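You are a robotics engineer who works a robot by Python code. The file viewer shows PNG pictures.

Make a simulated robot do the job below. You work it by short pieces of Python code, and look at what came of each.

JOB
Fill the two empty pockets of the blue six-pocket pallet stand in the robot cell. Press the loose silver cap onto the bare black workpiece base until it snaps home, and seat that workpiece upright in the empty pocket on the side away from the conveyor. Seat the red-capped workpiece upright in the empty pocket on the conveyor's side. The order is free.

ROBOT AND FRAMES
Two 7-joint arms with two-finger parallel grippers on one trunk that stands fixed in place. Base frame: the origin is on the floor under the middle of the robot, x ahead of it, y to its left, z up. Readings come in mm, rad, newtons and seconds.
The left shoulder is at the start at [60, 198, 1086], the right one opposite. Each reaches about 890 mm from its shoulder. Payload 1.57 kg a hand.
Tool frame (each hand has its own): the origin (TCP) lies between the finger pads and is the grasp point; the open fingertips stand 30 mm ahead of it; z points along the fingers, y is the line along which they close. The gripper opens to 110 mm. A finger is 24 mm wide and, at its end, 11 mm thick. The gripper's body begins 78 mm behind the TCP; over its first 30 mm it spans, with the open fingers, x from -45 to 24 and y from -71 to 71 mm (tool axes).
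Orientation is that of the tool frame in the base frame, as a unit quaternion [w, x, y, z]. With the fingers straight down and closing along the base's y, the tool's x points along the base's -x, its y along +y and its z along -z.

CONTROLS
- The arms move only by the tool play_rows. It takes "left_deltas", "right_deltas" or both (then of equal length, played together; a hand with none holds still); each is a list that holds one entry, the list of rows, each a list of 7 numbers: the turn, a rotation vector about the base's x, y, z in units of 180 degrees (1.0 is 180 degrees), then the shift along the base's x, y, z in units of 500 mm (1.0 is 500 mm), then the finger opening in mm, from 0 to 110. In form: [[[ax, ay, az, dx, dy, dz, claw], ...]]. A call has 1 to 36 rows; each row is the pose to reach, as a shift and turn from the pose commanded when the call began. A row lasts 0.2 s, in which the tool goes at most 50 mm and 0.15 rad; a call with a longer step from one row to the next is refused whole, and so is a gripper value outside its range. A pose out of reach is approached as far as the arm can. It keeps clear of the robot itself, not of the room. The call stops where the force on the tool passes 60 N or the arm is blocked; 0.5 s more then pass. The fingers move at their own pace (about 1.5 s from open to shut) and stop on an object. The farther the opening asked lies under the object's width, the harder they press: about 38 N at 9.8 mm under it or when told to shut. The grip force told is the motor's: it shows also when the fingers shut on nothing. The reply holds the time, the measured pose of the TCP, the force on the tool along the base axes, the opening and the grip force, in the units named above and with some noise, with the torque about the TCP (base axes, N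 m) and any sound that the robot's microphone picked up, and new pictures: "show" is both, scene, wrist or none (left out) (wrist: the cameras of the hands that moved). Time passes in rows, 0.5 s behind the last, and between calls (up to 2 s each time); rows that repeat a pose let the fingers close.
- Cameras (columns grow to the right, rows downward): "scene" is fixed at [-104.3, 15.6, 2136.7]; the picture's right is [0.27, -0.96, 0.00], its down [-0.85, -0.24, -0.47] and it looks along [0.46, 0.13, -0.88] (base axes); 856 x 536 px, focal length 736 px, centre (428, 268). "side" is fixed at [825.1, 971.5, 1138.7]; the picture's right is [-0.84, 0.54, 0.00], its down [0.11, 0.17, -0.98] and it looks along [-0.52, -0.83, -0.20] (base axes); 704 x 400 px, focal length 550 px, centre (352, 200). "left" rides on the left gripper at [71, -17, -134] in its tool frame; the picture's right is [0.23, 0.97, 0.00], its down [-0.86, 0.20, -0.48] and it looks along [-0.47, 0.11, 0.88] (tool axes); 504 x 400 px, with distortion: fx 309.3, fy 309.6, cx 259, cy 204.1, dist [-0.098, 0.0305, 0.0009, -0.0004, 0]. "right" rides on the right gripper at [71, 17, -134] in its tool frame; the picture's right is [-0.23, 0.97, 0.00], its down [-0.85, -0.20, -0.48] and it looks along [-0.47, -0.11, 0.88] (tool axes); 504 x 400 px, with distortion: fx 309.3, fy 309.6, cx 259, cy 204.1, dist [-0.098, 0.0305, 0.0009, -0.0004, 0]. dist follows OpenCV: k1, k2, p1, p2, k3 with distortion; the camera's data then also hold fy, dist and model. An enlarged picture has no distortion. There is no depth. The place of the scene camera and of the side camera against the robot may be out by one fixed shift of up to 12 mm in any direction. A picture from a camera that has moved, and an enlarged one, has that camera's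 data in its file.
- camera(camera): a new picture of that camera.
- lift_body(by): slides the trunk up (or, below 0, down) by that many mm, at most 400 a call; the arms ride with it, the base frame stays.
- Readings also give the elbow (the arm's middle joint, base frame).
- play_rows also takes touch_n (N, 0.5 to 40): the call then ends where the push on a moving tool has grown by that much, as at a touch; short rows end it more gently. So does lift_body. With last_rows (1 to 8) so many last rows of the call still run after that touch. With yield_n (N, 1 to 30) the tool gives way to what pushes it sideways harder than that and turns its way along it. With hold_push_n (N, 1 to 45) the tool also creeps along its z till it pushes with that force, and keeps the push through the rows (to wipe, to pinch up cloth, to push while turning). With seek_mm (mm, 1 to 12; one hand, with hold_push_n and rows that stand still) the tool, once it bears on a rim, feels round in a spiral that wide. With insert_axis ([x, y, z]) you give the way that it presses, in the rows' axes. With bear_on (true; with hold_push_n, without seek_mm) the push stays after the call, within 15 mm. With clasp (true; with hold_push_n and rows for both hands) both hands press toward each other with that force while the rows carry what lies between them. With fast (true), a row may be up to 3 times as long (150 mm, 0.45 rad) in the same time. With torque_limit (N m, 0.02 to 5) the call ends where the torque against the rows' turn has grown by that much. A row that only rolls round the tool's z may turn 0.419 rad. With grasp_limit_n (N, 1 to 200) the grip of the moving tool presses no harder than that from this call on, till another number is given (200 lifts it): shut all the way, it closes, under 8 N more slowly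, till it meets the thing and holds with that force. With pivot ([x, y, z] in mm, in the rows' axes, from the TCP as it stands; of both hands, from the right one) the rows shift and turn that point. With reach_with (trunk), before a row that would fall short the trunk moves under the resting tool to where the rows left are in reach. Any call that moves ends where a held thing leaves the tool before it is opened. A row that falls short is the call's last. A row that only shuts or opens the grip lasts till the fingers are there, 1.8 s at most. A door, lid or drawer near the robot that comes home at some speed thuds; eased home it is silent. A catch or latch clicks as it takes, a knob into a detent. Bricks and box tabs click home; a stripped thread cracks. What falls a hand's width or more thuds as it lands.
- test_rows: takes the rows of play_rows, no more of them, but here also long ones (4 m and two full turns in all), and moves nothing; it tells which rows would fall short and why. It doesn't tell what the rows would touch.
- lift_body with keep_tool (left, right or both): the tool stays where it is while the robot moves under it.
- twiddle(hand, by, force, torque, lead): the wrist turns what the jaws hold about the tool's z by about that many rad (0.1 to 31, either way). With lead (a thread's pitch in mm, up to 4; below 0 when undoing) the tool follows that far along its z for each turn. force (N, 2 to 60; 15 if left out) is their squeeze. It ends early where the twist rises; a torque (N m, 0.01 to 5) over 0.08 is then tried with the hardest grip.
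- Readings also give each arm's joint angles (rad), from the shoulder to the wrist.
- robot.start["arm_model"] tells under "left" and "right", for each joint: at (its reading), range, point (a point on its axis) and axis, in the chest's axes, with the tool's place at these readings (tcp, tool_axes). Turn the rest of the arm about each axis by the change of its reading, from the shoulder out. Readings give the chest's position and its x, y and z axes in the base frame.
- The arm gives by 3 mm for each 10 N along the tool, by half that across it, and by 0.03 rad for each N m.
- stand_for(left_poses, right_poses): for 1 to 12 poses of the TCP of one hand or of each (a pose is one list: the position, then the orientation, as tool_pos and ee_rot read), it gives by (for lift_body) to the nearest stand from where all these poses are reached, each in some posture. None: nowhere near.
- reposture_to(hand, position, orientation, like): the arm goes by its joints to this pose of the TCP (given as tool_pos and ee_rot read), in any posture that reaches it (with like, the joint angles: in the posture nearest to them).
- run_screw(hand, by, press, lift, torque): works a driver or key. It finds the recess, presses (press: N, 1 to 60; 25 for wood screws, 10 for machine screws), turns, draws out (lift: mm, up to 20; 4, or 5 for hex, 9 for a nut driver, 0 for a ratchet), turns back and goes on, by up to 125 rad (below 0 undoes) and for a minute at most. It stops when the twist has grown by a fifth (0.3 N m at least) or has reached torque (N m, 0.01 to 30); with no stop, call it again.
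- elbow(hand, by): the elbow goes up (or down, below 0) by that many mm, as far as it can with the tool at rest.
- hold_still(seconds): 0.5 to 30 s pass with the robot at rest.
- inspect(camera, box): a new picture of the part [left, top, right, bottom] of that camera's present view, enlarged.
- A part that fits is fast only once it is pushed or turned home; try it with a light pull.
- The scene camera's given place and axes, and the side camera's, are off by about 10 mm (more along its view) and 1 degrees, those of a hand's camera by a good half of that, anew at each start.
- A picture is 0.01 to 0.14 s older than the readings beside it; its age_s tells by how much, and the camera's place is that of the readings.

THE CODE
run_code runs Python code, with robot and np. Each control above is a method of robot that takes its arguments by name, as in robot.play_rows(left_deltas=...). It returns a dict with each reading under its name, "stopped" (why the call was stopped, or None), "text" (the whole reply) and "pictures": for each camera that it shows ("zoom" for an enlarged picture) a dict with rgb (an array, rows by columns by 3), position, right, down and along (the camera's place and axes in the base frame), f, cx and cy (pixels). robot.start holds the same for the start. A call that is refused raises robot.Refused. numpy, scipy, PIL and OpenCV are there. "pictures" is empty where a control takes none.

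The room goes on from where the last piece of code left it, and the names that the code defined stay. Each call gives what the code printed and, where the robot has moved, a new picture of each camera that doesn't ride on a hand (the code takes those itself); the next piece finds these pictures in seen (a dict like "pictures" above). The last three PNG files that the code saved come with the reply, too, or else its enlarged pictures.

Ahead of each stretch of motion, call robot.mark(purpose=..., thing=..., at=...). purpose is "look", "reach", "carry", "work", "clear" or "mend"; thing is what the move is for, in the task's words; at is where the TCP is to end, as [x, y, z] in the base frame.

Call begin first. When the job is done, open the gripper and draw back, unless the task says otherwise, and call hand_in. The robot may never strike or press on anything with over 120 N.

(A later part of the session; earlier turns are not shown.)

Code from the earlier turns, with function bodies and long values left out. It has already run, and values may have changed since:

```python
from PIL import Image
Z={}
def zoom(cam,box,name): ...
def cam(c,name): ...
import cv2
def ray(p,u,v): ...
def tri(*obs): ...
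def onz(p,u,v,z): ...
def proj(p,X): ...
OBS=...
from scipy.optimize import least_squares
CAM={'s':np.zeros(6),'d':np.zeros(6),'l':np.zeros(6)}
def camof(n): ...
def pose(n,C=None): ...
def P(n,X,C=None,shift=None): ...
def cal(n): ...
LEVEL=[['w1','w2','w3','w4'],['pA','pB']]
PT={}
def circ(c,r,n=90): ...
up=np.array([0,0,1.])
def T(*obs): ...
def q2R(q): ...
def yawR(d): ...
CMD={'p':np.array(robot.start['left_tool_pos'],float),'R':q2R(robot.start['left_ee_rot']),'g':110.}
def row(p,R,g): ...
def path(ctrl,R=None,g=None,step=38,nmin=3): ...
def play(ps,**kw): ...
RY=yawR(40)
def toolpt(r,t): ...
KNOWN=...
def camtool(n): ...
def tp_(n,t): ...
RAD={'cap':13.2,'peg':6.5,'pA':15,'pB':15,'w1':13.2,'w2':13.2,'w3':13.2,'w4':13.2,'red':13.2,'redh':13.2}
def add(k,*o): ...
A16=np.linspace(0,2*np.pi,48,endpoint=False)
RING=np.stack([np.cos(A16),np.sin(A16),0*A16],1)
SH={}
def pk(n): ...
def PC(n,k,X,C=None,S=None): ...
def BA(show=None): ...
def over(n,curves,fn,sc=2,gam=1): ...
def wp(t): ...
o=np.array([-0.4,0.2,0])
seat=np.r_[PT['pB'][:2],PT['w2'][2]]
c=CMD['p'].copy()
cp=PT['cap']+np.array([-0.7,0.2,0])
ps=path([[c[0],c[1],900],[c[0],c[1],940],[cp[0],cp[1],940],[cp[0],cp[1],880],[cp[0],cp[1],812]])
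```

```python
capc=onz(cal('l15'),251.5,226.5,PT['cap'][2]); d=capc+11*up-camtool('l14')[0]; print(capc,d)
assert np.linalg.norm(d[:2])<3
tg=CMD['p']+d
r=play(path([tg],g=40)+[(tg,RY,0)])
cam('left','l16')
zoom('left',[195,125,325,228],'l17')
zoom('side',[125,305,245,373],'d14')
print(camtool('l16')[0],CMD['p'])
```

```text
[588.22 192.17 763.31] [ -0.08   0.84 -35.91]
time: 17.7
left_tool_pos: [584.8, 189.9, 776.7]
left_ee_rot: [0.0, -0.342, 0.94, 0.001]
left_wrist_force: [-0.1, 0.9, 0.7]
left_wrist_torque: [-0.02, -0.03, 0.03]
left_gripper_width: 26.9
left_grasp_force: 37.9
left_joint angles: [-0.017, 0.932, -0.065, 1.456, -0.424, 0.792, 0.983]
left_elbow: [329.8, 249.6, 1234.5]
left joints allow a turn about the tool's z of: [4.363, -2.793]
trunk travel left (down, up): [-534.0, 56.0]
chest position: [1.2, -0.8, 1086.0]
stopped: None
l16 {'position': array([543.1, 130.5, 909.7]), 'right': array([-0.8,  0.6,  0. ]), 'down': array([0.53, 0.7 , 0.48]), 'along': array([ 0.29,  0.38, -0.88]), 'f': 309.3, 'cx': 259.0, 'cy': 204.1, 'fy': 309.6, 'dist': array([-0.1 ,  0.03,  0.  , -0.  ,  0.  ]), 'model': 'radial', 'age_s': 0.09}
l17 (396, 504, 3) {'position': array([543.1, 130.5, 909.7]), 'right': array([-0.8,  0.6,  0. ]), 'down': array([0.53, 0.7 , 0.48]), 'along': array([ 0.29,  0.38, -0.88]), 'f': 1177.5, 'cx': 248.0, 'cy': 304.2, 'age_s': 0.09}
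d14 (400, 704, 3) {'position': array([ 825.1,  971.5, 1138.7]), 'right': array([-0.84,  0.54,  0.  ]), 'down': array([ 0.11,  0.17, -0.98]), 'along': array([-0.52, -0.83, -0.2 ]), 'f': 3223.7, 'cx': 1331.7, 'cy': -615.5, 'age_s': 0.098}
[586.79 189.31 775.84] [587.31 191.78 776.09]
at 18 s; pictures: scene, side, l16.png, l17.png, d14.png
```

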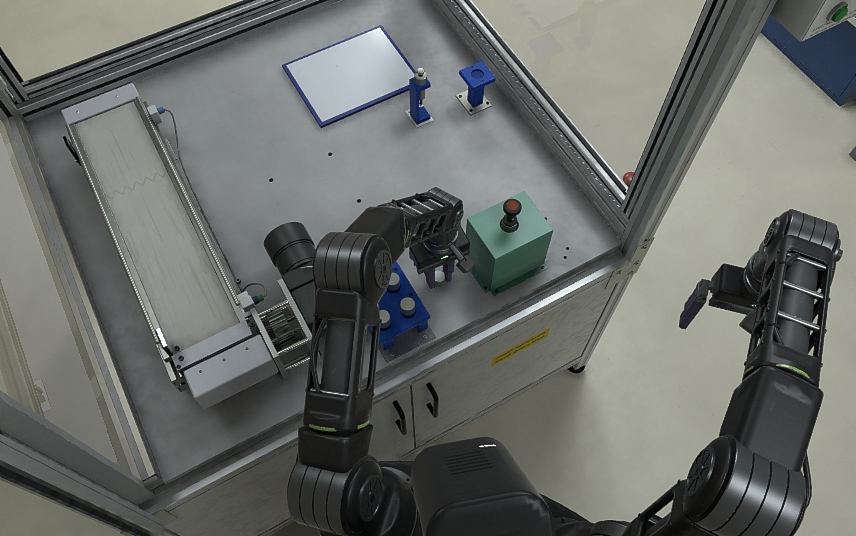

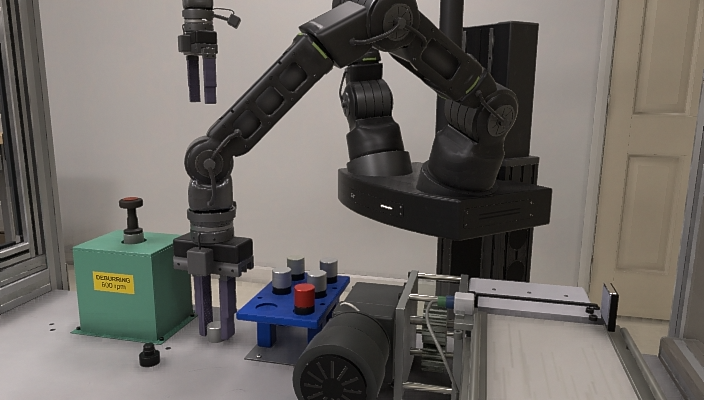

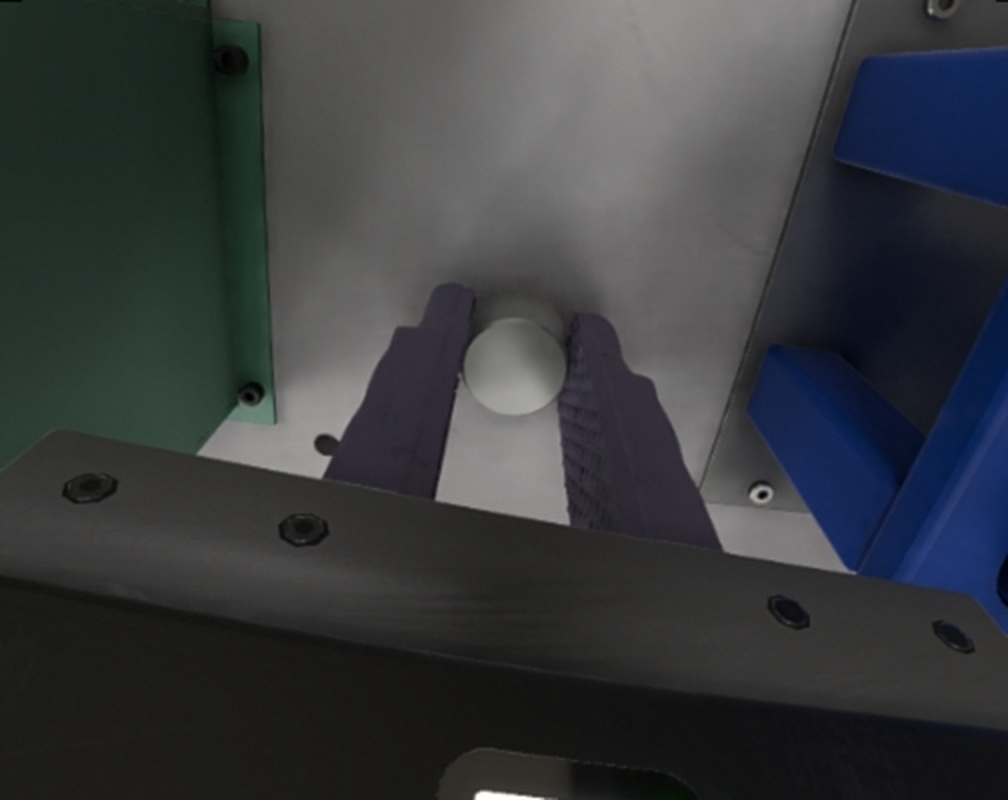

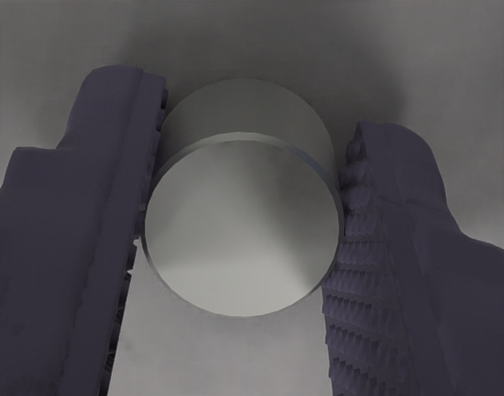

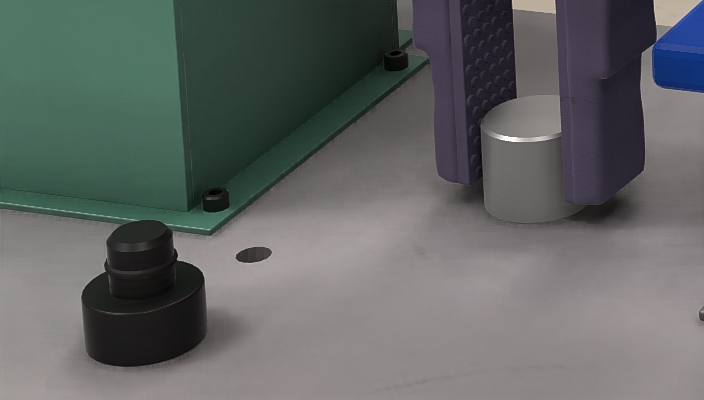

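```python
c=CMD['p'].copy(); b=np.array([690.5,213.6])
robot.mark(purpose='carry',thing='loose silver cap',at=[690.5,213.6,809.])
ps=path([[c[0],c[1],830],[648,238,842],[b[0],b[1],836],[b[0],b[1],809]],step=30)
r=play(ps)
cam('left','l18')
zoom('left',[195,115,325,218],'l19')
zoom('side',[92,305,212,373],'d15')
zoom('scene',[370,190,513,279],'s7')
print(camtool('l18')[0],CMD['p'])
for n in('l19','d15','s7'): over(n,[],n+'.png',2,0.7)
```

```text
time: 19.3
left_tool_pos: [650.2, 226.9, 837.6]
left_ee_rot: [-0.001, -0.342, 0.94, 0.0]
left_wrist_force: [0.7, 0.1, 0.5]
left_wrist_torque: [0.0, -0.01, 0.01]
left_gripper_width: 0.0
left_grasp_force: 23.5
left_joint angles: [0.045, 1.0, -0.005, 1.072, -0.391, 1.087, 0.836]
left_elbow: [338.2, 256.0, 1206.5]
left joints allow a turn about the tool's z of: [4.014, -2.618]
trunk travel left (down, up): [-534.0, 56.0]
chest position: [1.2, -0.7, 1086.0]
stopped in row 6 (left hand): the held thing left the tool; the commanded pose is now the measured one
stopped: stopped in row 6 (left hand): the held thing left the tool; the commanded pose is now the measured one
l18 {'position': array([608.2, 169.5, 972.1]), 'right': array([-0.8,  0.6,  0. ]), 'down': array([0.53, 0.7 , 0.48]), 'along': array([ 0.28,  0.38, -0.88]), 'f': 309.3, 'cx': 259.0, 'cy': 204.1, 'fy': 309.6, 'dist': array([-0.1 ,  0.03,  0.  , -0.  ,  0.  ]), 'model': 'radial', 'age_s': 0.092}
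l19 (396, 504, 3) {'position': array([608.2, 169.5, 972.1]), 'right': array([-0.8,  0.6,  0. ]), 'down': array([0.53, 0.7 , 0.48]), 'along': array([ 0.28,  0.38, -0.88]), 'f': 1174.4, 'cx': 247.8, 'cy': 342.7, 'age_s': 0.092}
d15 (400, 704, 3) {'position': array([ 825.1,  971.5, 1138.7]), 'right': array([-0.84,  0.54,  0.  ]), 'down': array([ 0.11,  0.17, -0.98]), 'along': array([-0.52, -0.83, -0.2 ]), 'f': 3223.7, 'cx': 1525.3, 'cy': -615.5, 'age_s': 0.1}
s7 (536, 856, 3) {'position': array([-104.3,   15.6, 2136.7]), 'right': array([ 0.27, -0.96,  0.  ]), 'down': array([-0.85, -0.24, -0.47]), 'along': array([ 0.46,  0.13, -0.88]), 'f': 4407.6, 'cx': 347.2, 'cy': 468.5, 'age_s': 0.098}
[651.41 228.2  838.04] [690.5 213.6 809. ]
at 19 s; pictures: scene, side, l19.png, d15.png, s7.png
```

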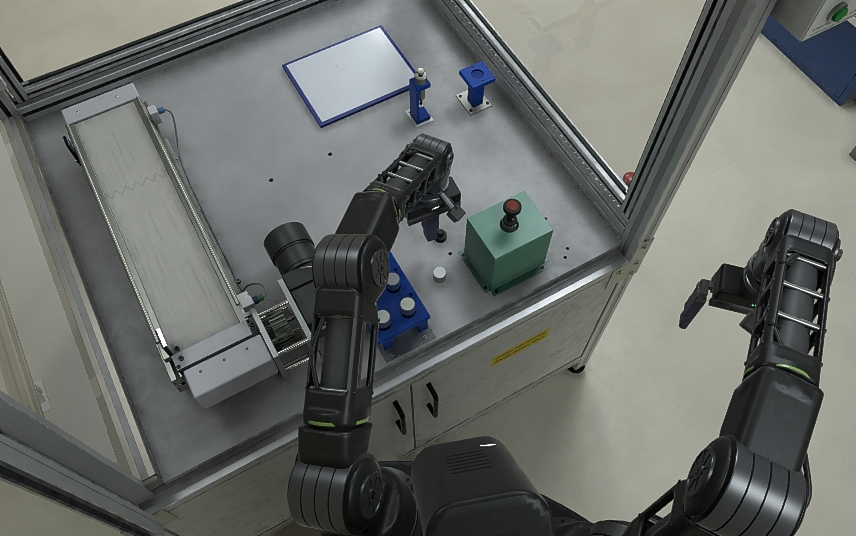

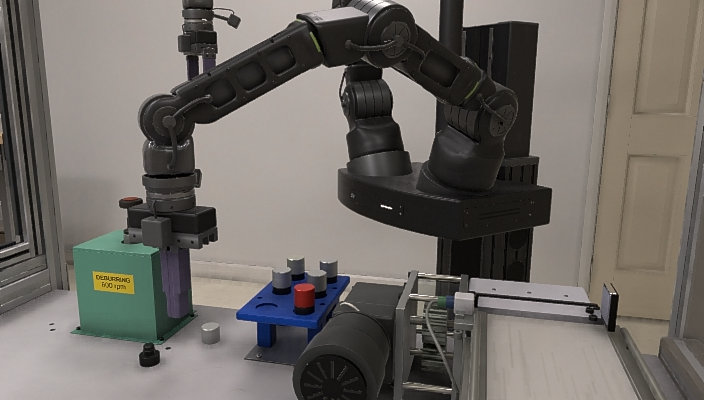

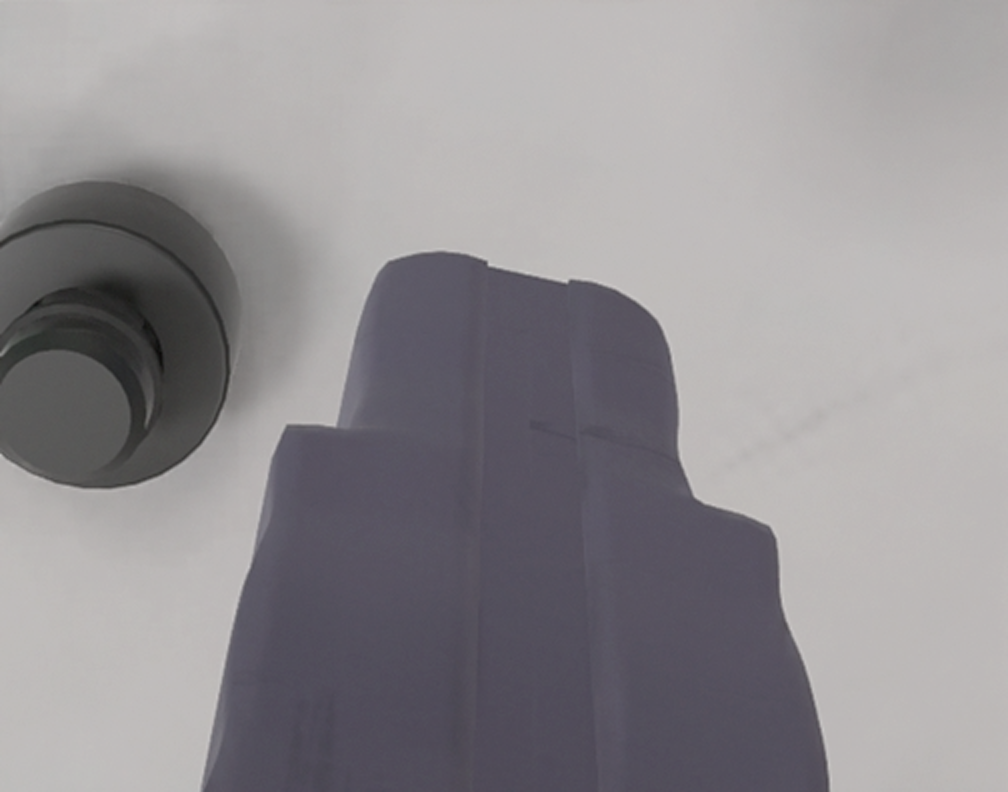

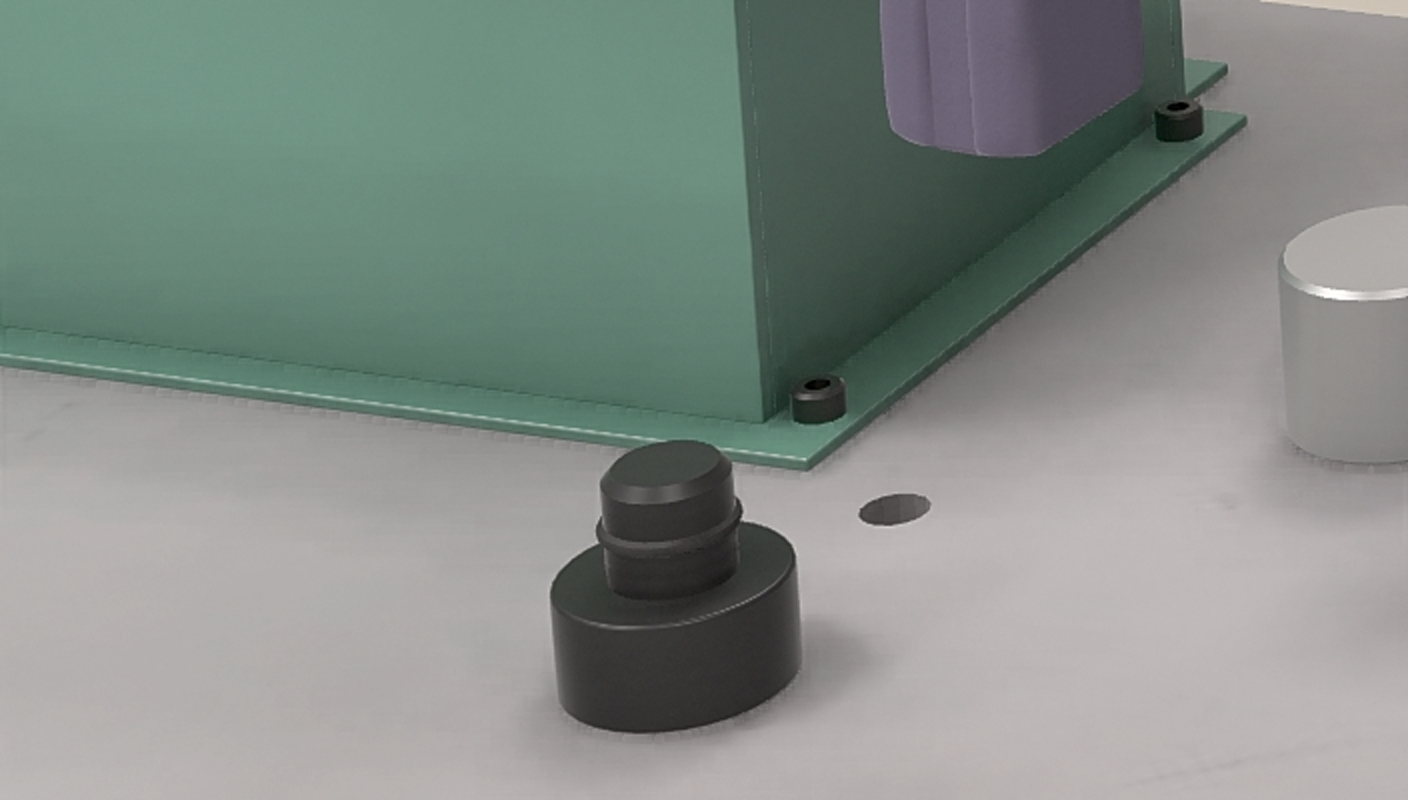

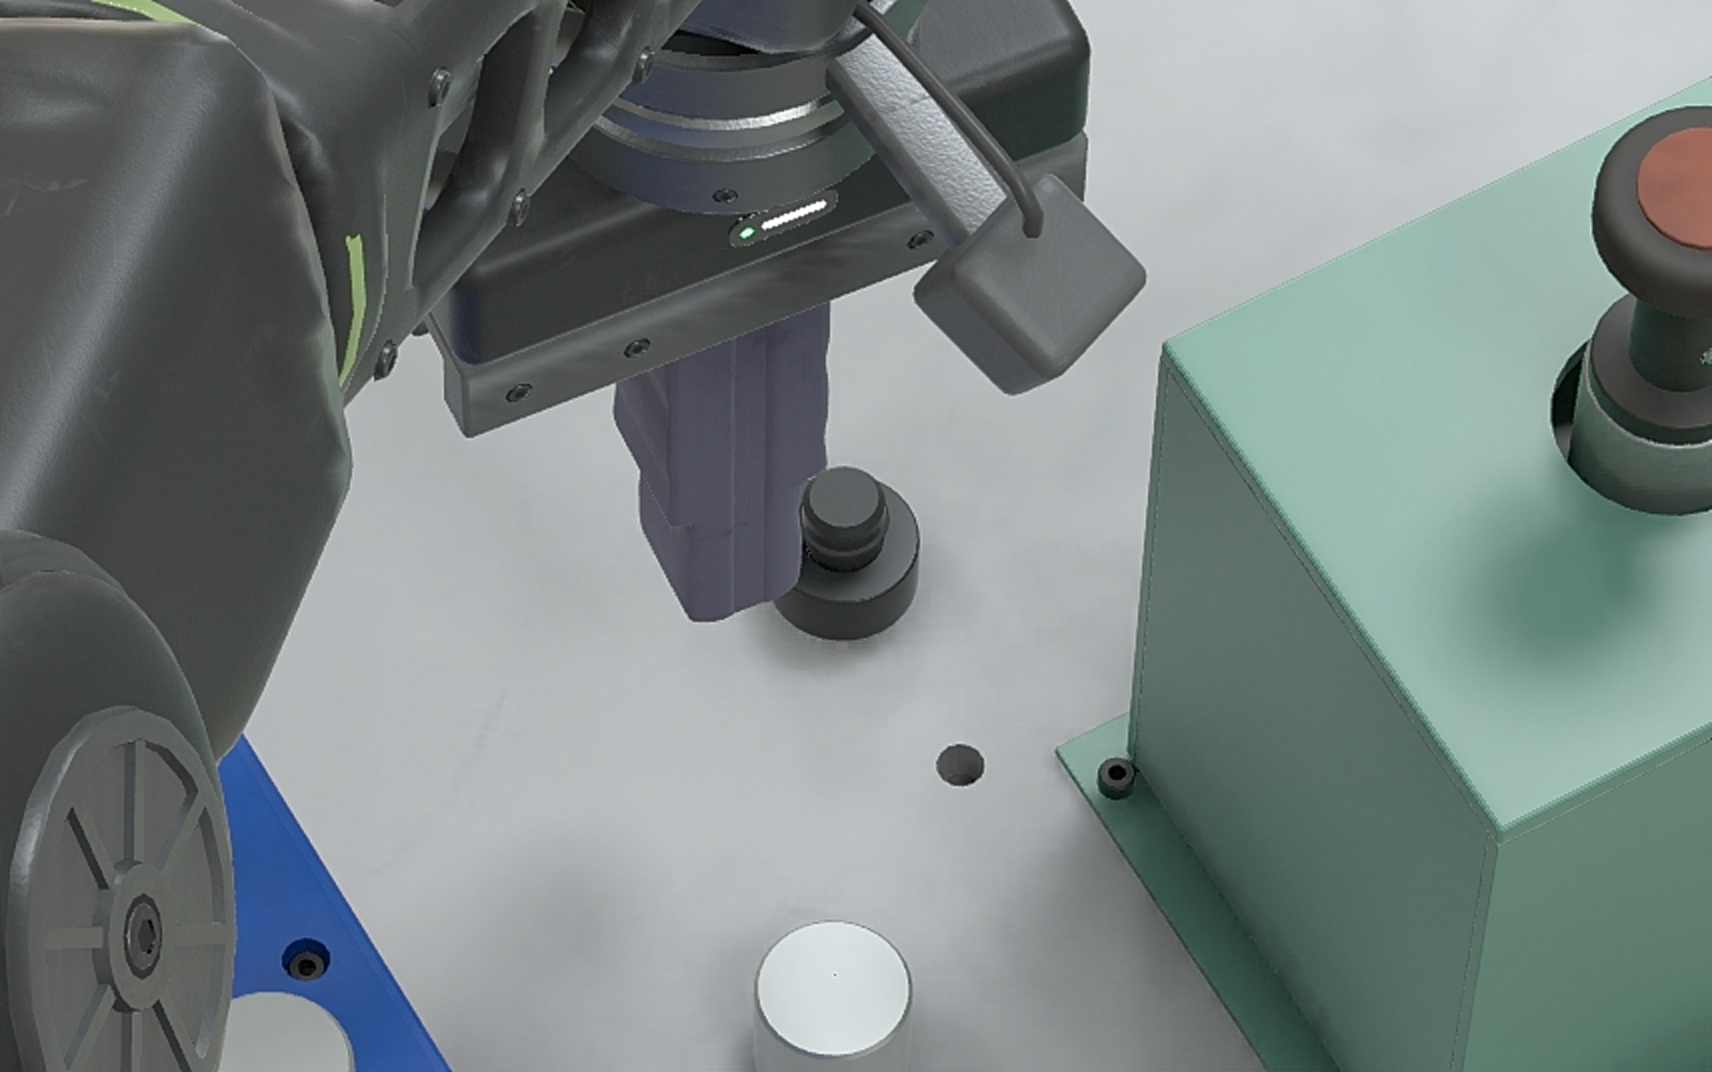

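```python
print(np.array([p for p,_,_ in ps]))
CMD.update(p=np.array(r['left_tool_pos'],float),R=q2R(r['left_ee_rot']),g=0.)
zoom('side',[150,300,270,368],'d16')
zoom('scene',[370,230,513,319],'s8')
cam('left','l20')
for n in('d16','s8'): over(n,[],n+'.png',2,1)
```

```text
[[587.41 191.86 782.2 ]
 [588.93 193.01 798.44]
 [596.06 198.45 820.18]
 [614.39 212.4  835.19]
 [639.4  227.35 839.26]
 [666.71 227.12 839.32]
 [685.1  216.7  830.13]
 [690.2  213.77 815.09]
 [690.5  213.6  809.  ]]
d16 (400, 704, 3) {'position': array([ 825.1,  971.5, 1138.7]), 'right': array([-0.84,  0.54,  0.  ]), 'down': array([ 0.11,  0.17, -0.98]), 'along': array([-0.52, -0.83, -0.2 ]), 'f': 3223.7, 'cx': 1185.1, 'cy': -586.1, 'age_s': 0.1}
s8 (536, 856, 3) {'position': array([-104.3,   15.6, 2136.7]), 'right': array([ 0.27, -0.96,  0.  ]), 'down': array([-0.85, -0.24, -0.47]), 'along': array([ 0.46,  0.13, -0.88]), 'f': 4407.6, 'cx': 347.2, 'cy': 229.1, 'age_s': 0.098}
l20 {'position': array([608.2, 169.5, 972.1]), 'right': array([-0.8,  0.6,  0. ]), 'down': array([0.53, 0.7 , 0.48]), 'along': array([ 0.28,  0.38, -0.88]), 'f': 309.3, 'cx': 259.0, 'cy': 204.1, 'fy': 309.6, 'dist': array([-0.1 ,  0.03,  0.  , -0.  ,  0.  ]), 'model': 'radial', 'age_s': 0.092}
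at 19 s; pictures: l20.png, d16.png, s8.png
```

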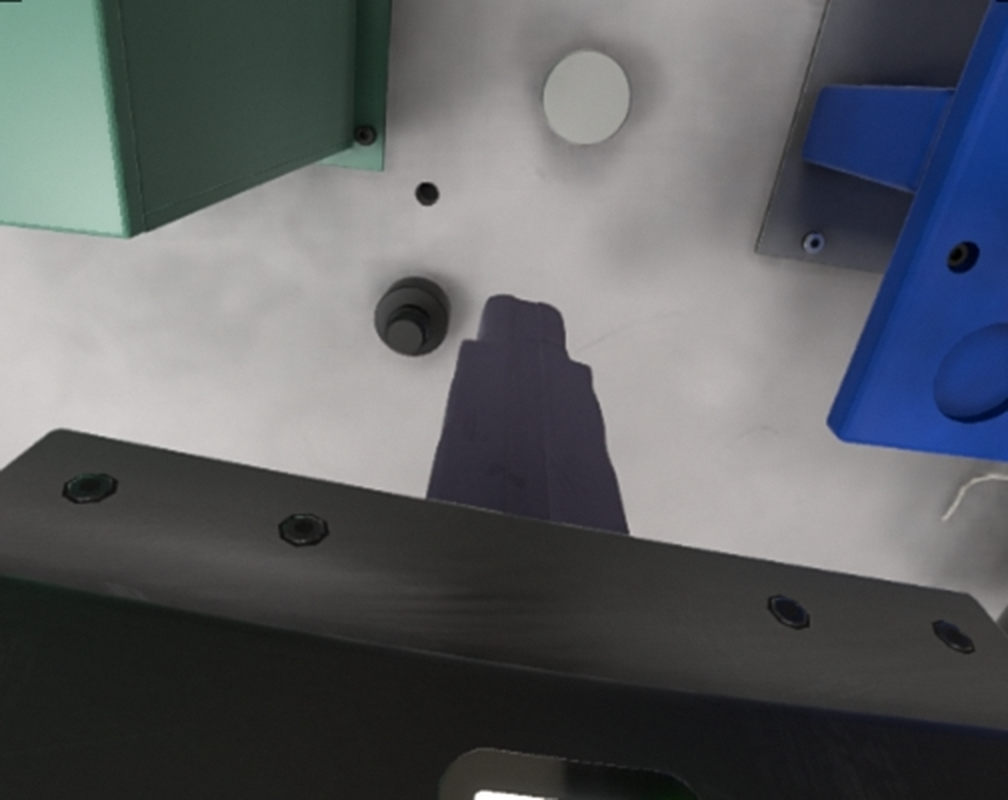

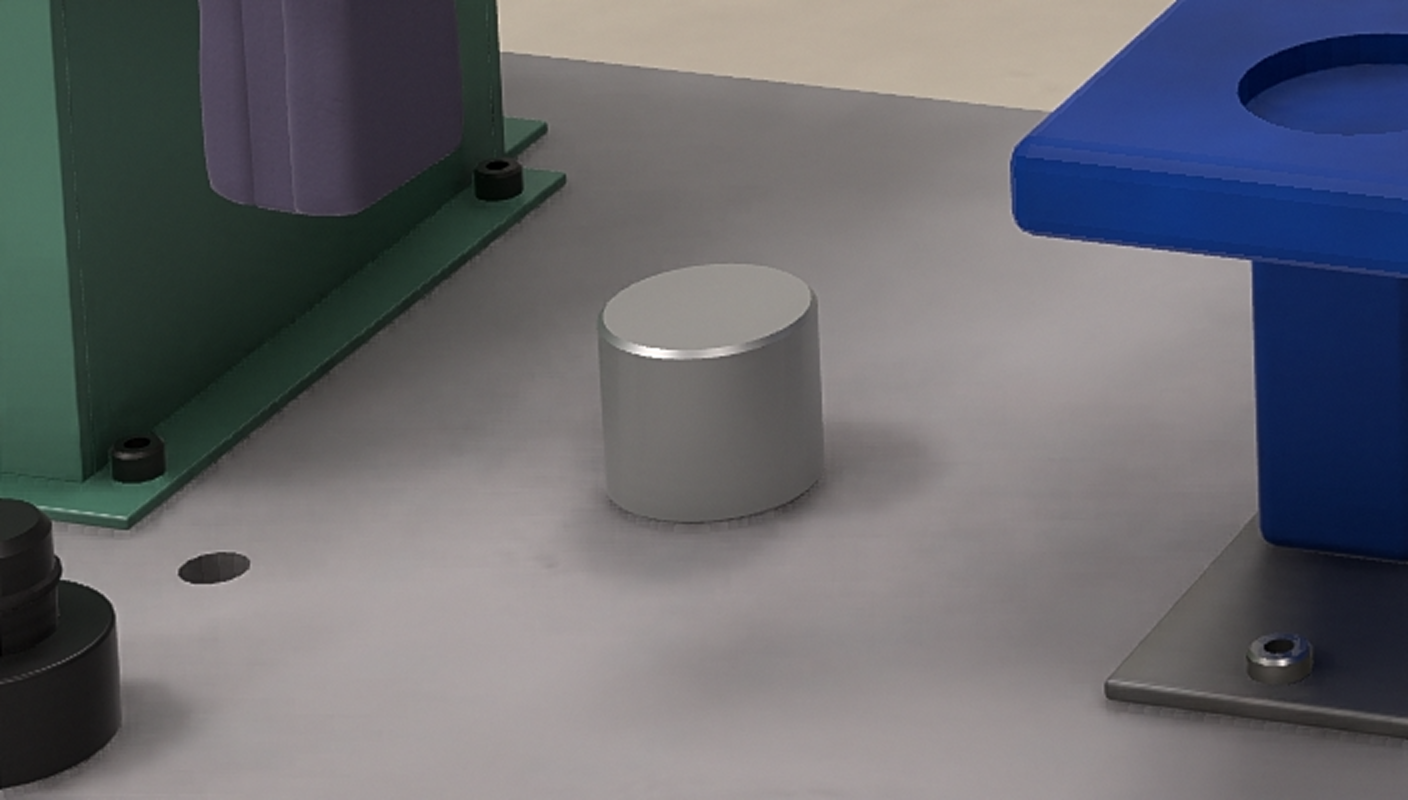

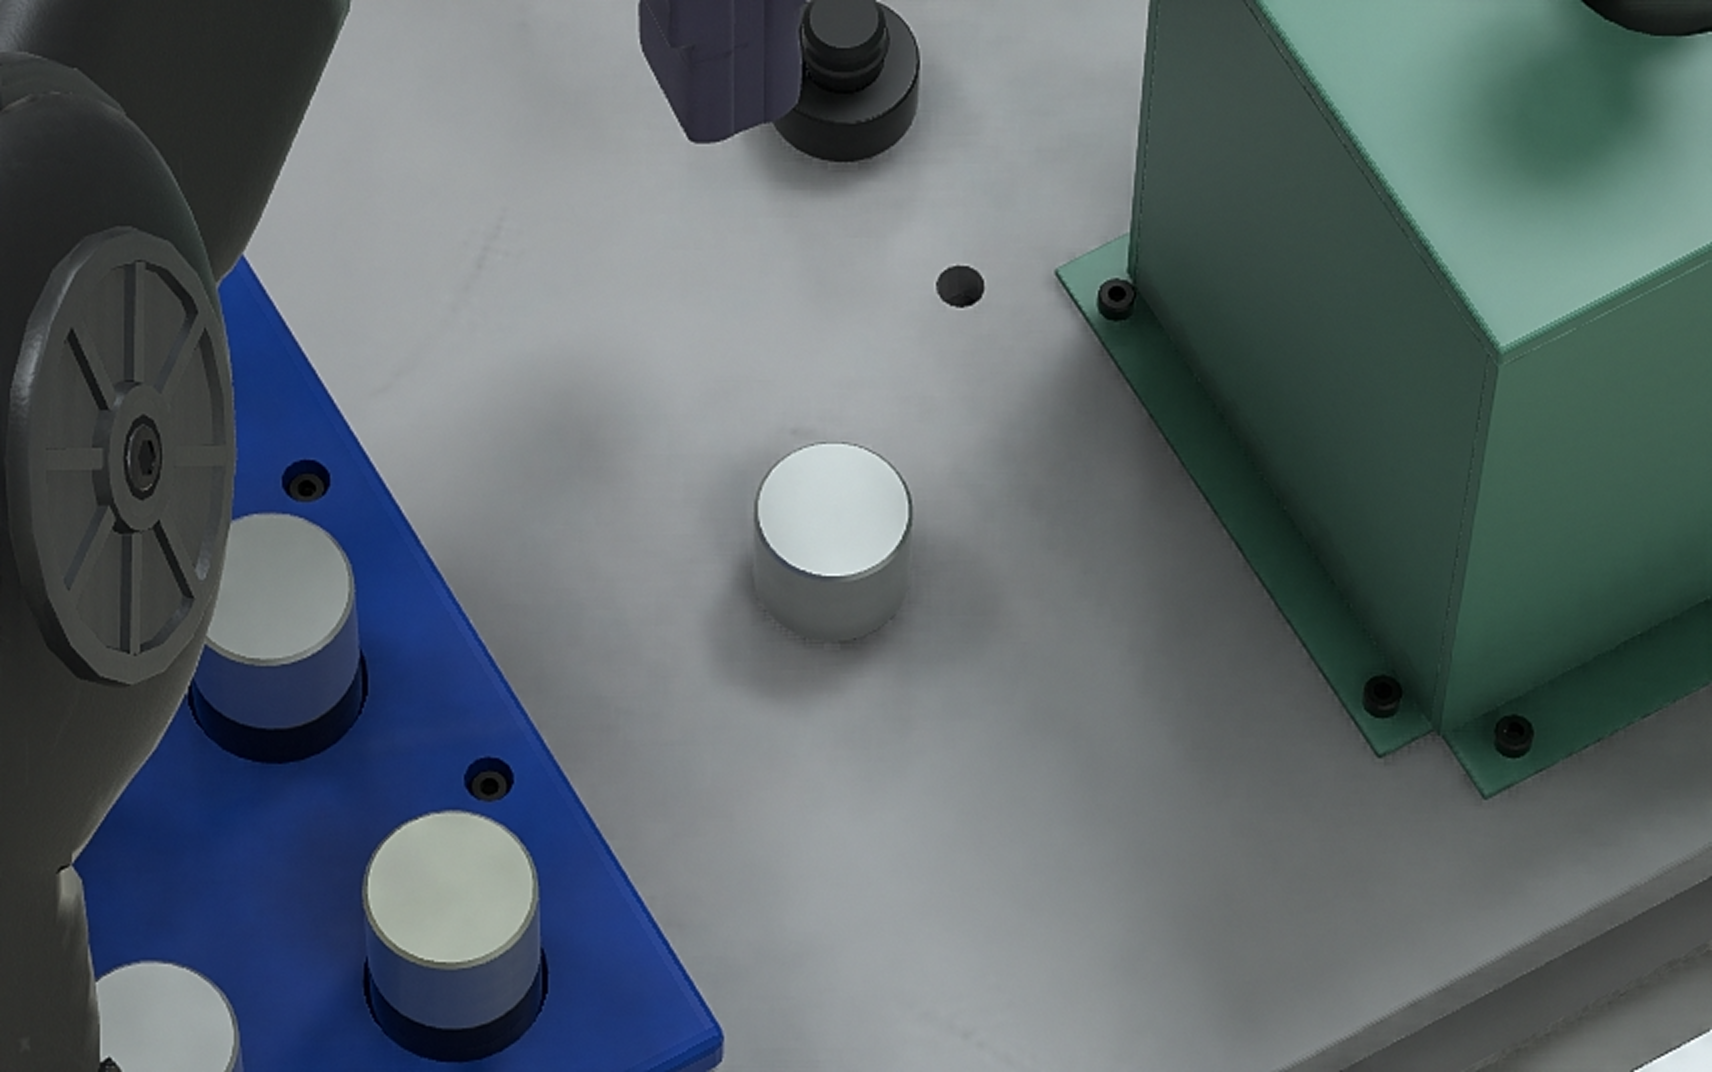

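```python
RAD['cap2']=13.2
add('cap2',('s8',416.75,254.75),('d16',353.5,153.5),('l20',586.5/2,97/2))
add('hole',('l20',427/2,193.5/2));add('peg',('l19',31.5,206.5))
BA(['cap2','peg','hole','pA'])
cp=PT['cap2']+np.array([-0.3,0.3,0])
robot.mark(purpose='mend',thing='loose silver cap',at=[float(cp[0]),float(cp[1]),773.])
ps=path([[cp[0],cp[1],838],[cp[0],cp[1],800],[cp[0],cp[1],773.2]],RY,46,step=22)
ps=[(p,R,min(46,14*(i+1))) for i,(p,R,g) in enumerate(ps)]
print(np.array([np.r_[p,g] for p,_,g in ps]))
r=play(ps)
zoom('left',[185,120,335,238],'l21')
zoom('side',[150,300,270,368],'d17')
p,R=camtool('l21');print(p,CMD['p'],'cap in tool',R.inv().apply(PT['cap2']-p))
over('l21',[circ(PT['cap2'],13.2,40)],'o0.png')
```

```text
cost 29.963202553124752 114
s [-0.05  0.01  0.09] [-4.69  4.    2.53]
d [-0.2  -0.76 -0.61] [0.99 9.24 0.53]
l [-0.08 -0.59  0.37] [1.99 6.2  3.82]
[ 238.3  327.4 1178.4] [-0.   -0.04 -0.02] [ 0.31 -0.01 -0.56]
[ 296.3  550.6 1029.7] [-0.03  0.    0.01] [0.18 0.36 0.14]
[ 298.2  550.5 1077.8] [-0.05  0.03  0.05] [0.05 0.63 0.46]
[ 470.6  286.  1026.8] [ 0.04  0.03 -0.02] [-1.31 -0.65  0.56]
[608.2 169.5 972.1] [ 0.1  -0.06  0.01] [-0.07 -1.36 -0.56]
peg [692.95 214.83 767.52] s1[-0.2 -0.8] d2[0.2 0.1] l11[-0.1  0.8] s4[0.1 0.2] l19[-0.1 -0.4]
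pA [551.78 305.91 826.78] s1[0.3 0.3] d1[0.1 0.7] l12[-0.2 -0.3] s4[ 0.  -0.4] d11[0.3 0.2]
hole [660.37 183.79 739.65] s1[ 0.  -0.1] d2[0.2 0.1] l11[ 0.  -0.2] s4[ 0.1 -0.2] l20[-0.1  0.3]
cap2 [597.61 190.99 763.46] s8[0.1 0.1] d16[ 0.1 -0. ] l20[-0.1  0.3]
[[646.03 224.09 837.6   14.  ]
 [635.06 216.7  837.26  28.  ]
 [619.6  206.3  835.49  42.  ]
 [602.71 194.92 829.16  46.  ]
 [597.31 191.29 810.18  46.  ]
 [597.31 191.29 791.46  46.  ]
 [597.31 191.29 778.22  46.  ]
 [597.31 191.29 773.2   46.  ]]
time: 21.3
left_tool_pos: [596.2, 193.7, 773.8]
left_ee_rot: [-0.002, -0.342, 0.94, 0.001]
left_wrist_force: [-0.1, -0.7, -0.5]
left_wrist_torque: [-0.03, 0.02, 0.06]
left_gripper_width: 45.7
left_grasp_force: 0.0
left_joint angles: [-0.002, 0.967, -0.052, 1.389, -0.424, 0.826, 0.967]
left_elbow: [334.8, 250.2, 1222.9]
left joints allow a turn about the tool's z of: [4.363, -2.793]
trunk travel left (down, up): [-534.0, 56.0]
chest position: [1.2, -0.8, 1086.0]
stopped: None
l21 (396, 504, 3) {'position': array([554.9, 132.8, 906.7]), 'right': array([-0.8,  0.6,  0. ]), 'down': array([0.53, 0.7 , 0.48]), 'along': array([ 0.28,  0.38, -0.88]), 'f': 1025.3, 'cx': 248.4, 'cy': 282.3, 'age_s': 0.106}
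d17 (400, 704, 3) {'position': array([ 825.1,  971.5, 1138.7]), 'right': array([-0.84,  0.54,  0.  ]), 'down': array([ 0.11,  0.17, -0.98]), 'along': array([-0.52, -0.83, -0.2 ]), 'f': 3223.7, 'cx': 1185.1, 'cy': -586.1, 'age_s': 0.081}
[598.08 191.46 772.61] [597.31 191.29 773.2 ] cap in tool [ 0.64 -0.09  9.15]
at 21 s; pictures: scene, side, l21.png, d17.png, o0.png
```

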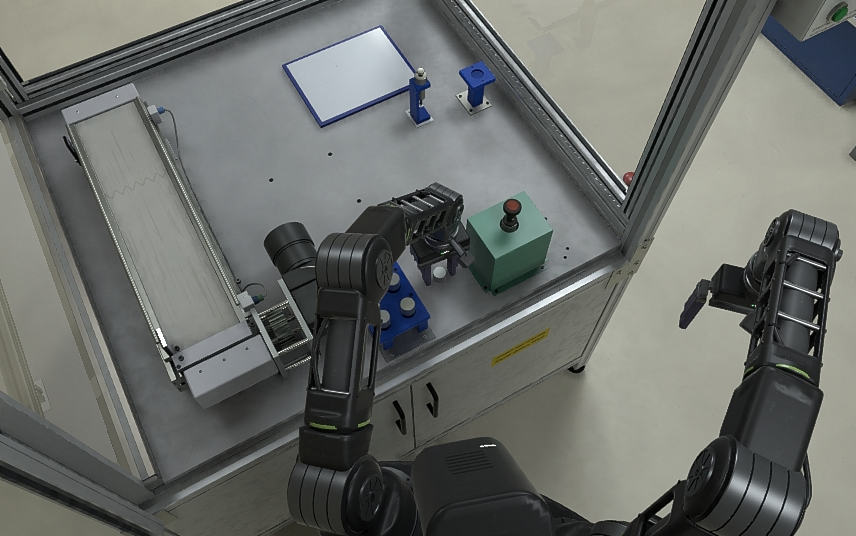

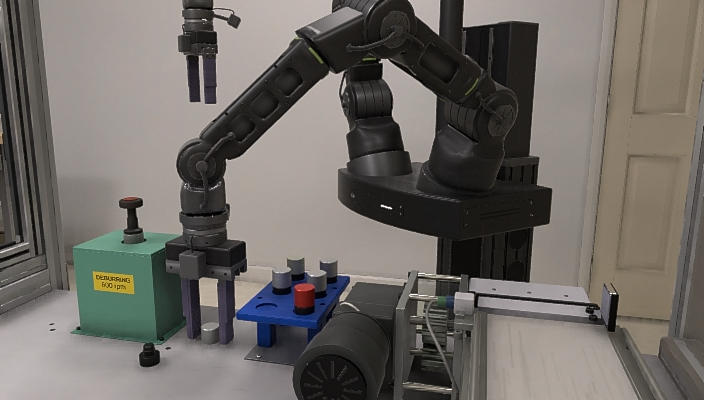

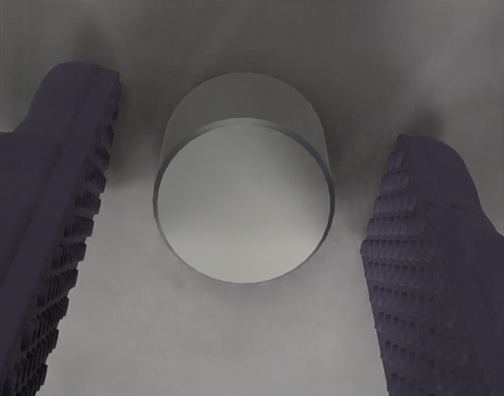

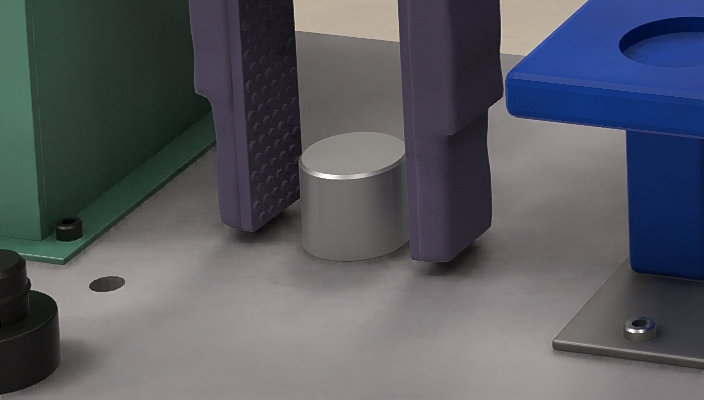

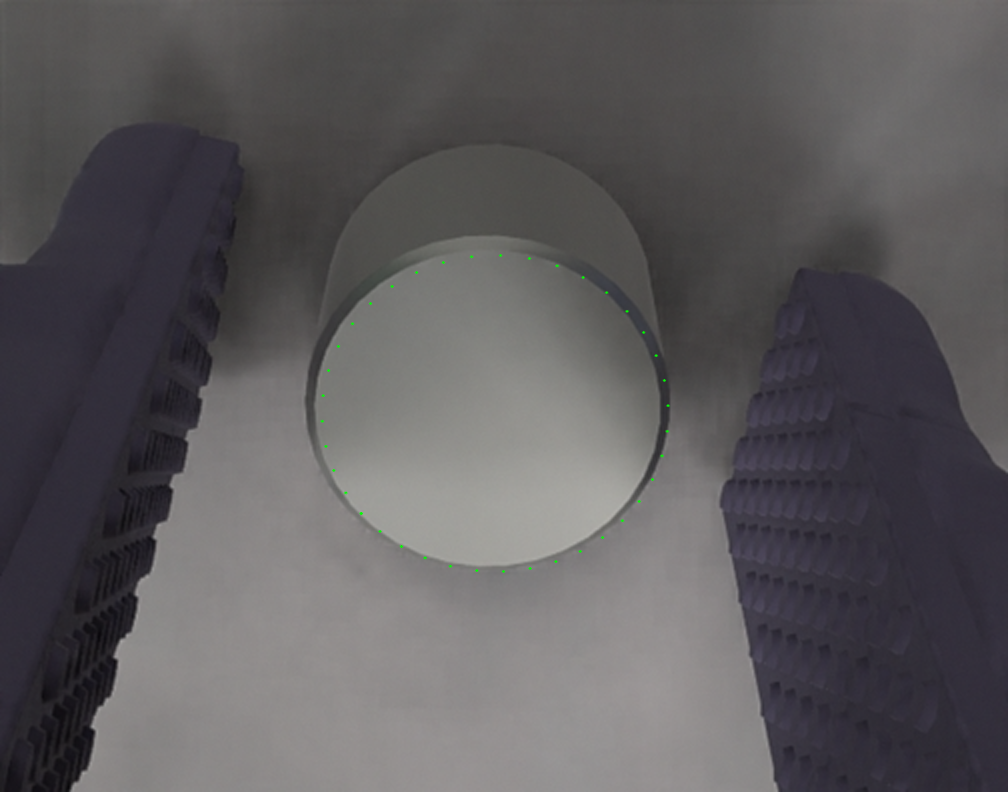

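```python
c=CMD['p'].copy()
r=play([(c,RY,0)],grasp_limit_n=22)
b=c[:2]+PT['peg'][:2]-PT['cap2'][:2]; zt=c[2]+27.9+4.5
ps=path([[c[0],c[1],790],[640,229,800],[672,250,812],[b[0],b[1],815],[b[0],b[1],zt]],step=17)
corner=T(('s7',1166/2,344/2),('d1',117,41))[0]
def clr(p):
    t=RY.inv().apply(corner-p); return np.linalg.norm([max(0,t[0]-24,-24-t[0]),max(0,abs(t[1])-60),max(0,t[2]+78)])
print(corner,np.array([clr(p) for p,_,_ in ps]))
assert min(clr(p) for p,_,_ in ps)>11 and 25<r['left_gripper_width']<29
robot.mark(purpose='carry',thing='loose silver cap',at=[float(b[0]),float(b[1]),float(zt)])
r=play(ps)
zoom('left',[195,115,325,218],'l22')
zoom('side',[92,305,212,373],'d18')
zoom('scene',[370,190,513,279],'s9')
print(camtool('l22')[0],CMD['p'])
for n in('l22','d18','s9'): over(n,[],n+'.png',2,0.7)
```

```text
time: 23.2
left_tool_pos: [596.8, 192.5, 774.8]
left_ee_rot: [0.0, -0.342, 0.94, 0.002]
left_wrist_force: [0.2, 0.8, 2.2]
left_mean force: [0.08, -0.17, 0.28]
left_wrist_torque: [0.01, 0.0, 0.0]
left_gripper_width: 26.9
left_grasp_force: 22.1
left_joint angles: [-0.005, 0.963, -0.054, 1.395, -0.426, 0.82, 0.97]
left_elbow: [332.0, 250.9, 1224.8]
left joints allow a turn about the tool's z of: [4.363, -2.793]
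trunk travel left (down, up): [-534.0, 56.0]
chest position: [1.1, -0.8, 1086.0]
stopped: None
[669.77 154.98 878.95] [16.47 15.55 14.64 14.95 15.27 15.15 19.49 31.25 37.65 36.98 34.96 33.01 32.52]
time: 26.1
left_tool_pos: [693.9, 214.6, 807.3]
left_ee_rot: [0.0, -0.341, 0.94, 0.002]
left_wrist_force: [-0.1, 0.1, -0.1]
left_wrist_torque: [0.02, 0.0, 0.01]
left_gripper_width: 26.9
left_grasp_force: 22.0
left_joint angles: [0.037, 1.281, -0.014, 0.637, -0.361, 1.229, 0.778]
left_elbow: [363.2, 227.5, 1132.1]
left joints allow a turn about the tool's z of: [3.84, -2.269]
trunk travel left (down, up): [-534.0, 56.0]
chest position: [1.7, -1.0, 1085.8]
stopped: None
l22 (396, 504, 3) {'position': array([651.1, 155. , 941. ]), 'right': array([-0.8,  0.6,  0. ]), 'down': array([0.53, 0.7 , 0.48]), 'along': array([ 0.29,  0.38, -0.88]), 'f': 1174.4, 'cx': 247.8, 'cy': 342.7, 'age_s': 0.083}
d18 (400, 704, 3) {'position': array([ 825.1,  971.5, 1138.7]), 'right': array([-0.84,  0.54,  0.  ]), 'down': array([ 0.11,  0.17, -0.98]), 'along': array([-0.52, -0.83, -0.2 ]), 'f': 3223.7, 'cx': 1525.3, 'cy': -615.5, 'age_s': 0.091}
s9 (536, 856, 3) {'position': array([-104.3,   15.6, 2136.7]), 'right': array([ 0.27, -0.96,  0.  ]), 'down': array([-0.85, -0.24, -0.47]), 'along': array([ 0.46,  0.13, -0.88]), 'f': 4407.6, 'cx': 347.2, 'cy': 468.5, 'age_s': 0.089}
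[694.63 214.08 807.21] [692.65 215.13 805.6 ]
at 26 s; pictures: scene, side, l22.png, d18.png, s9.png
```

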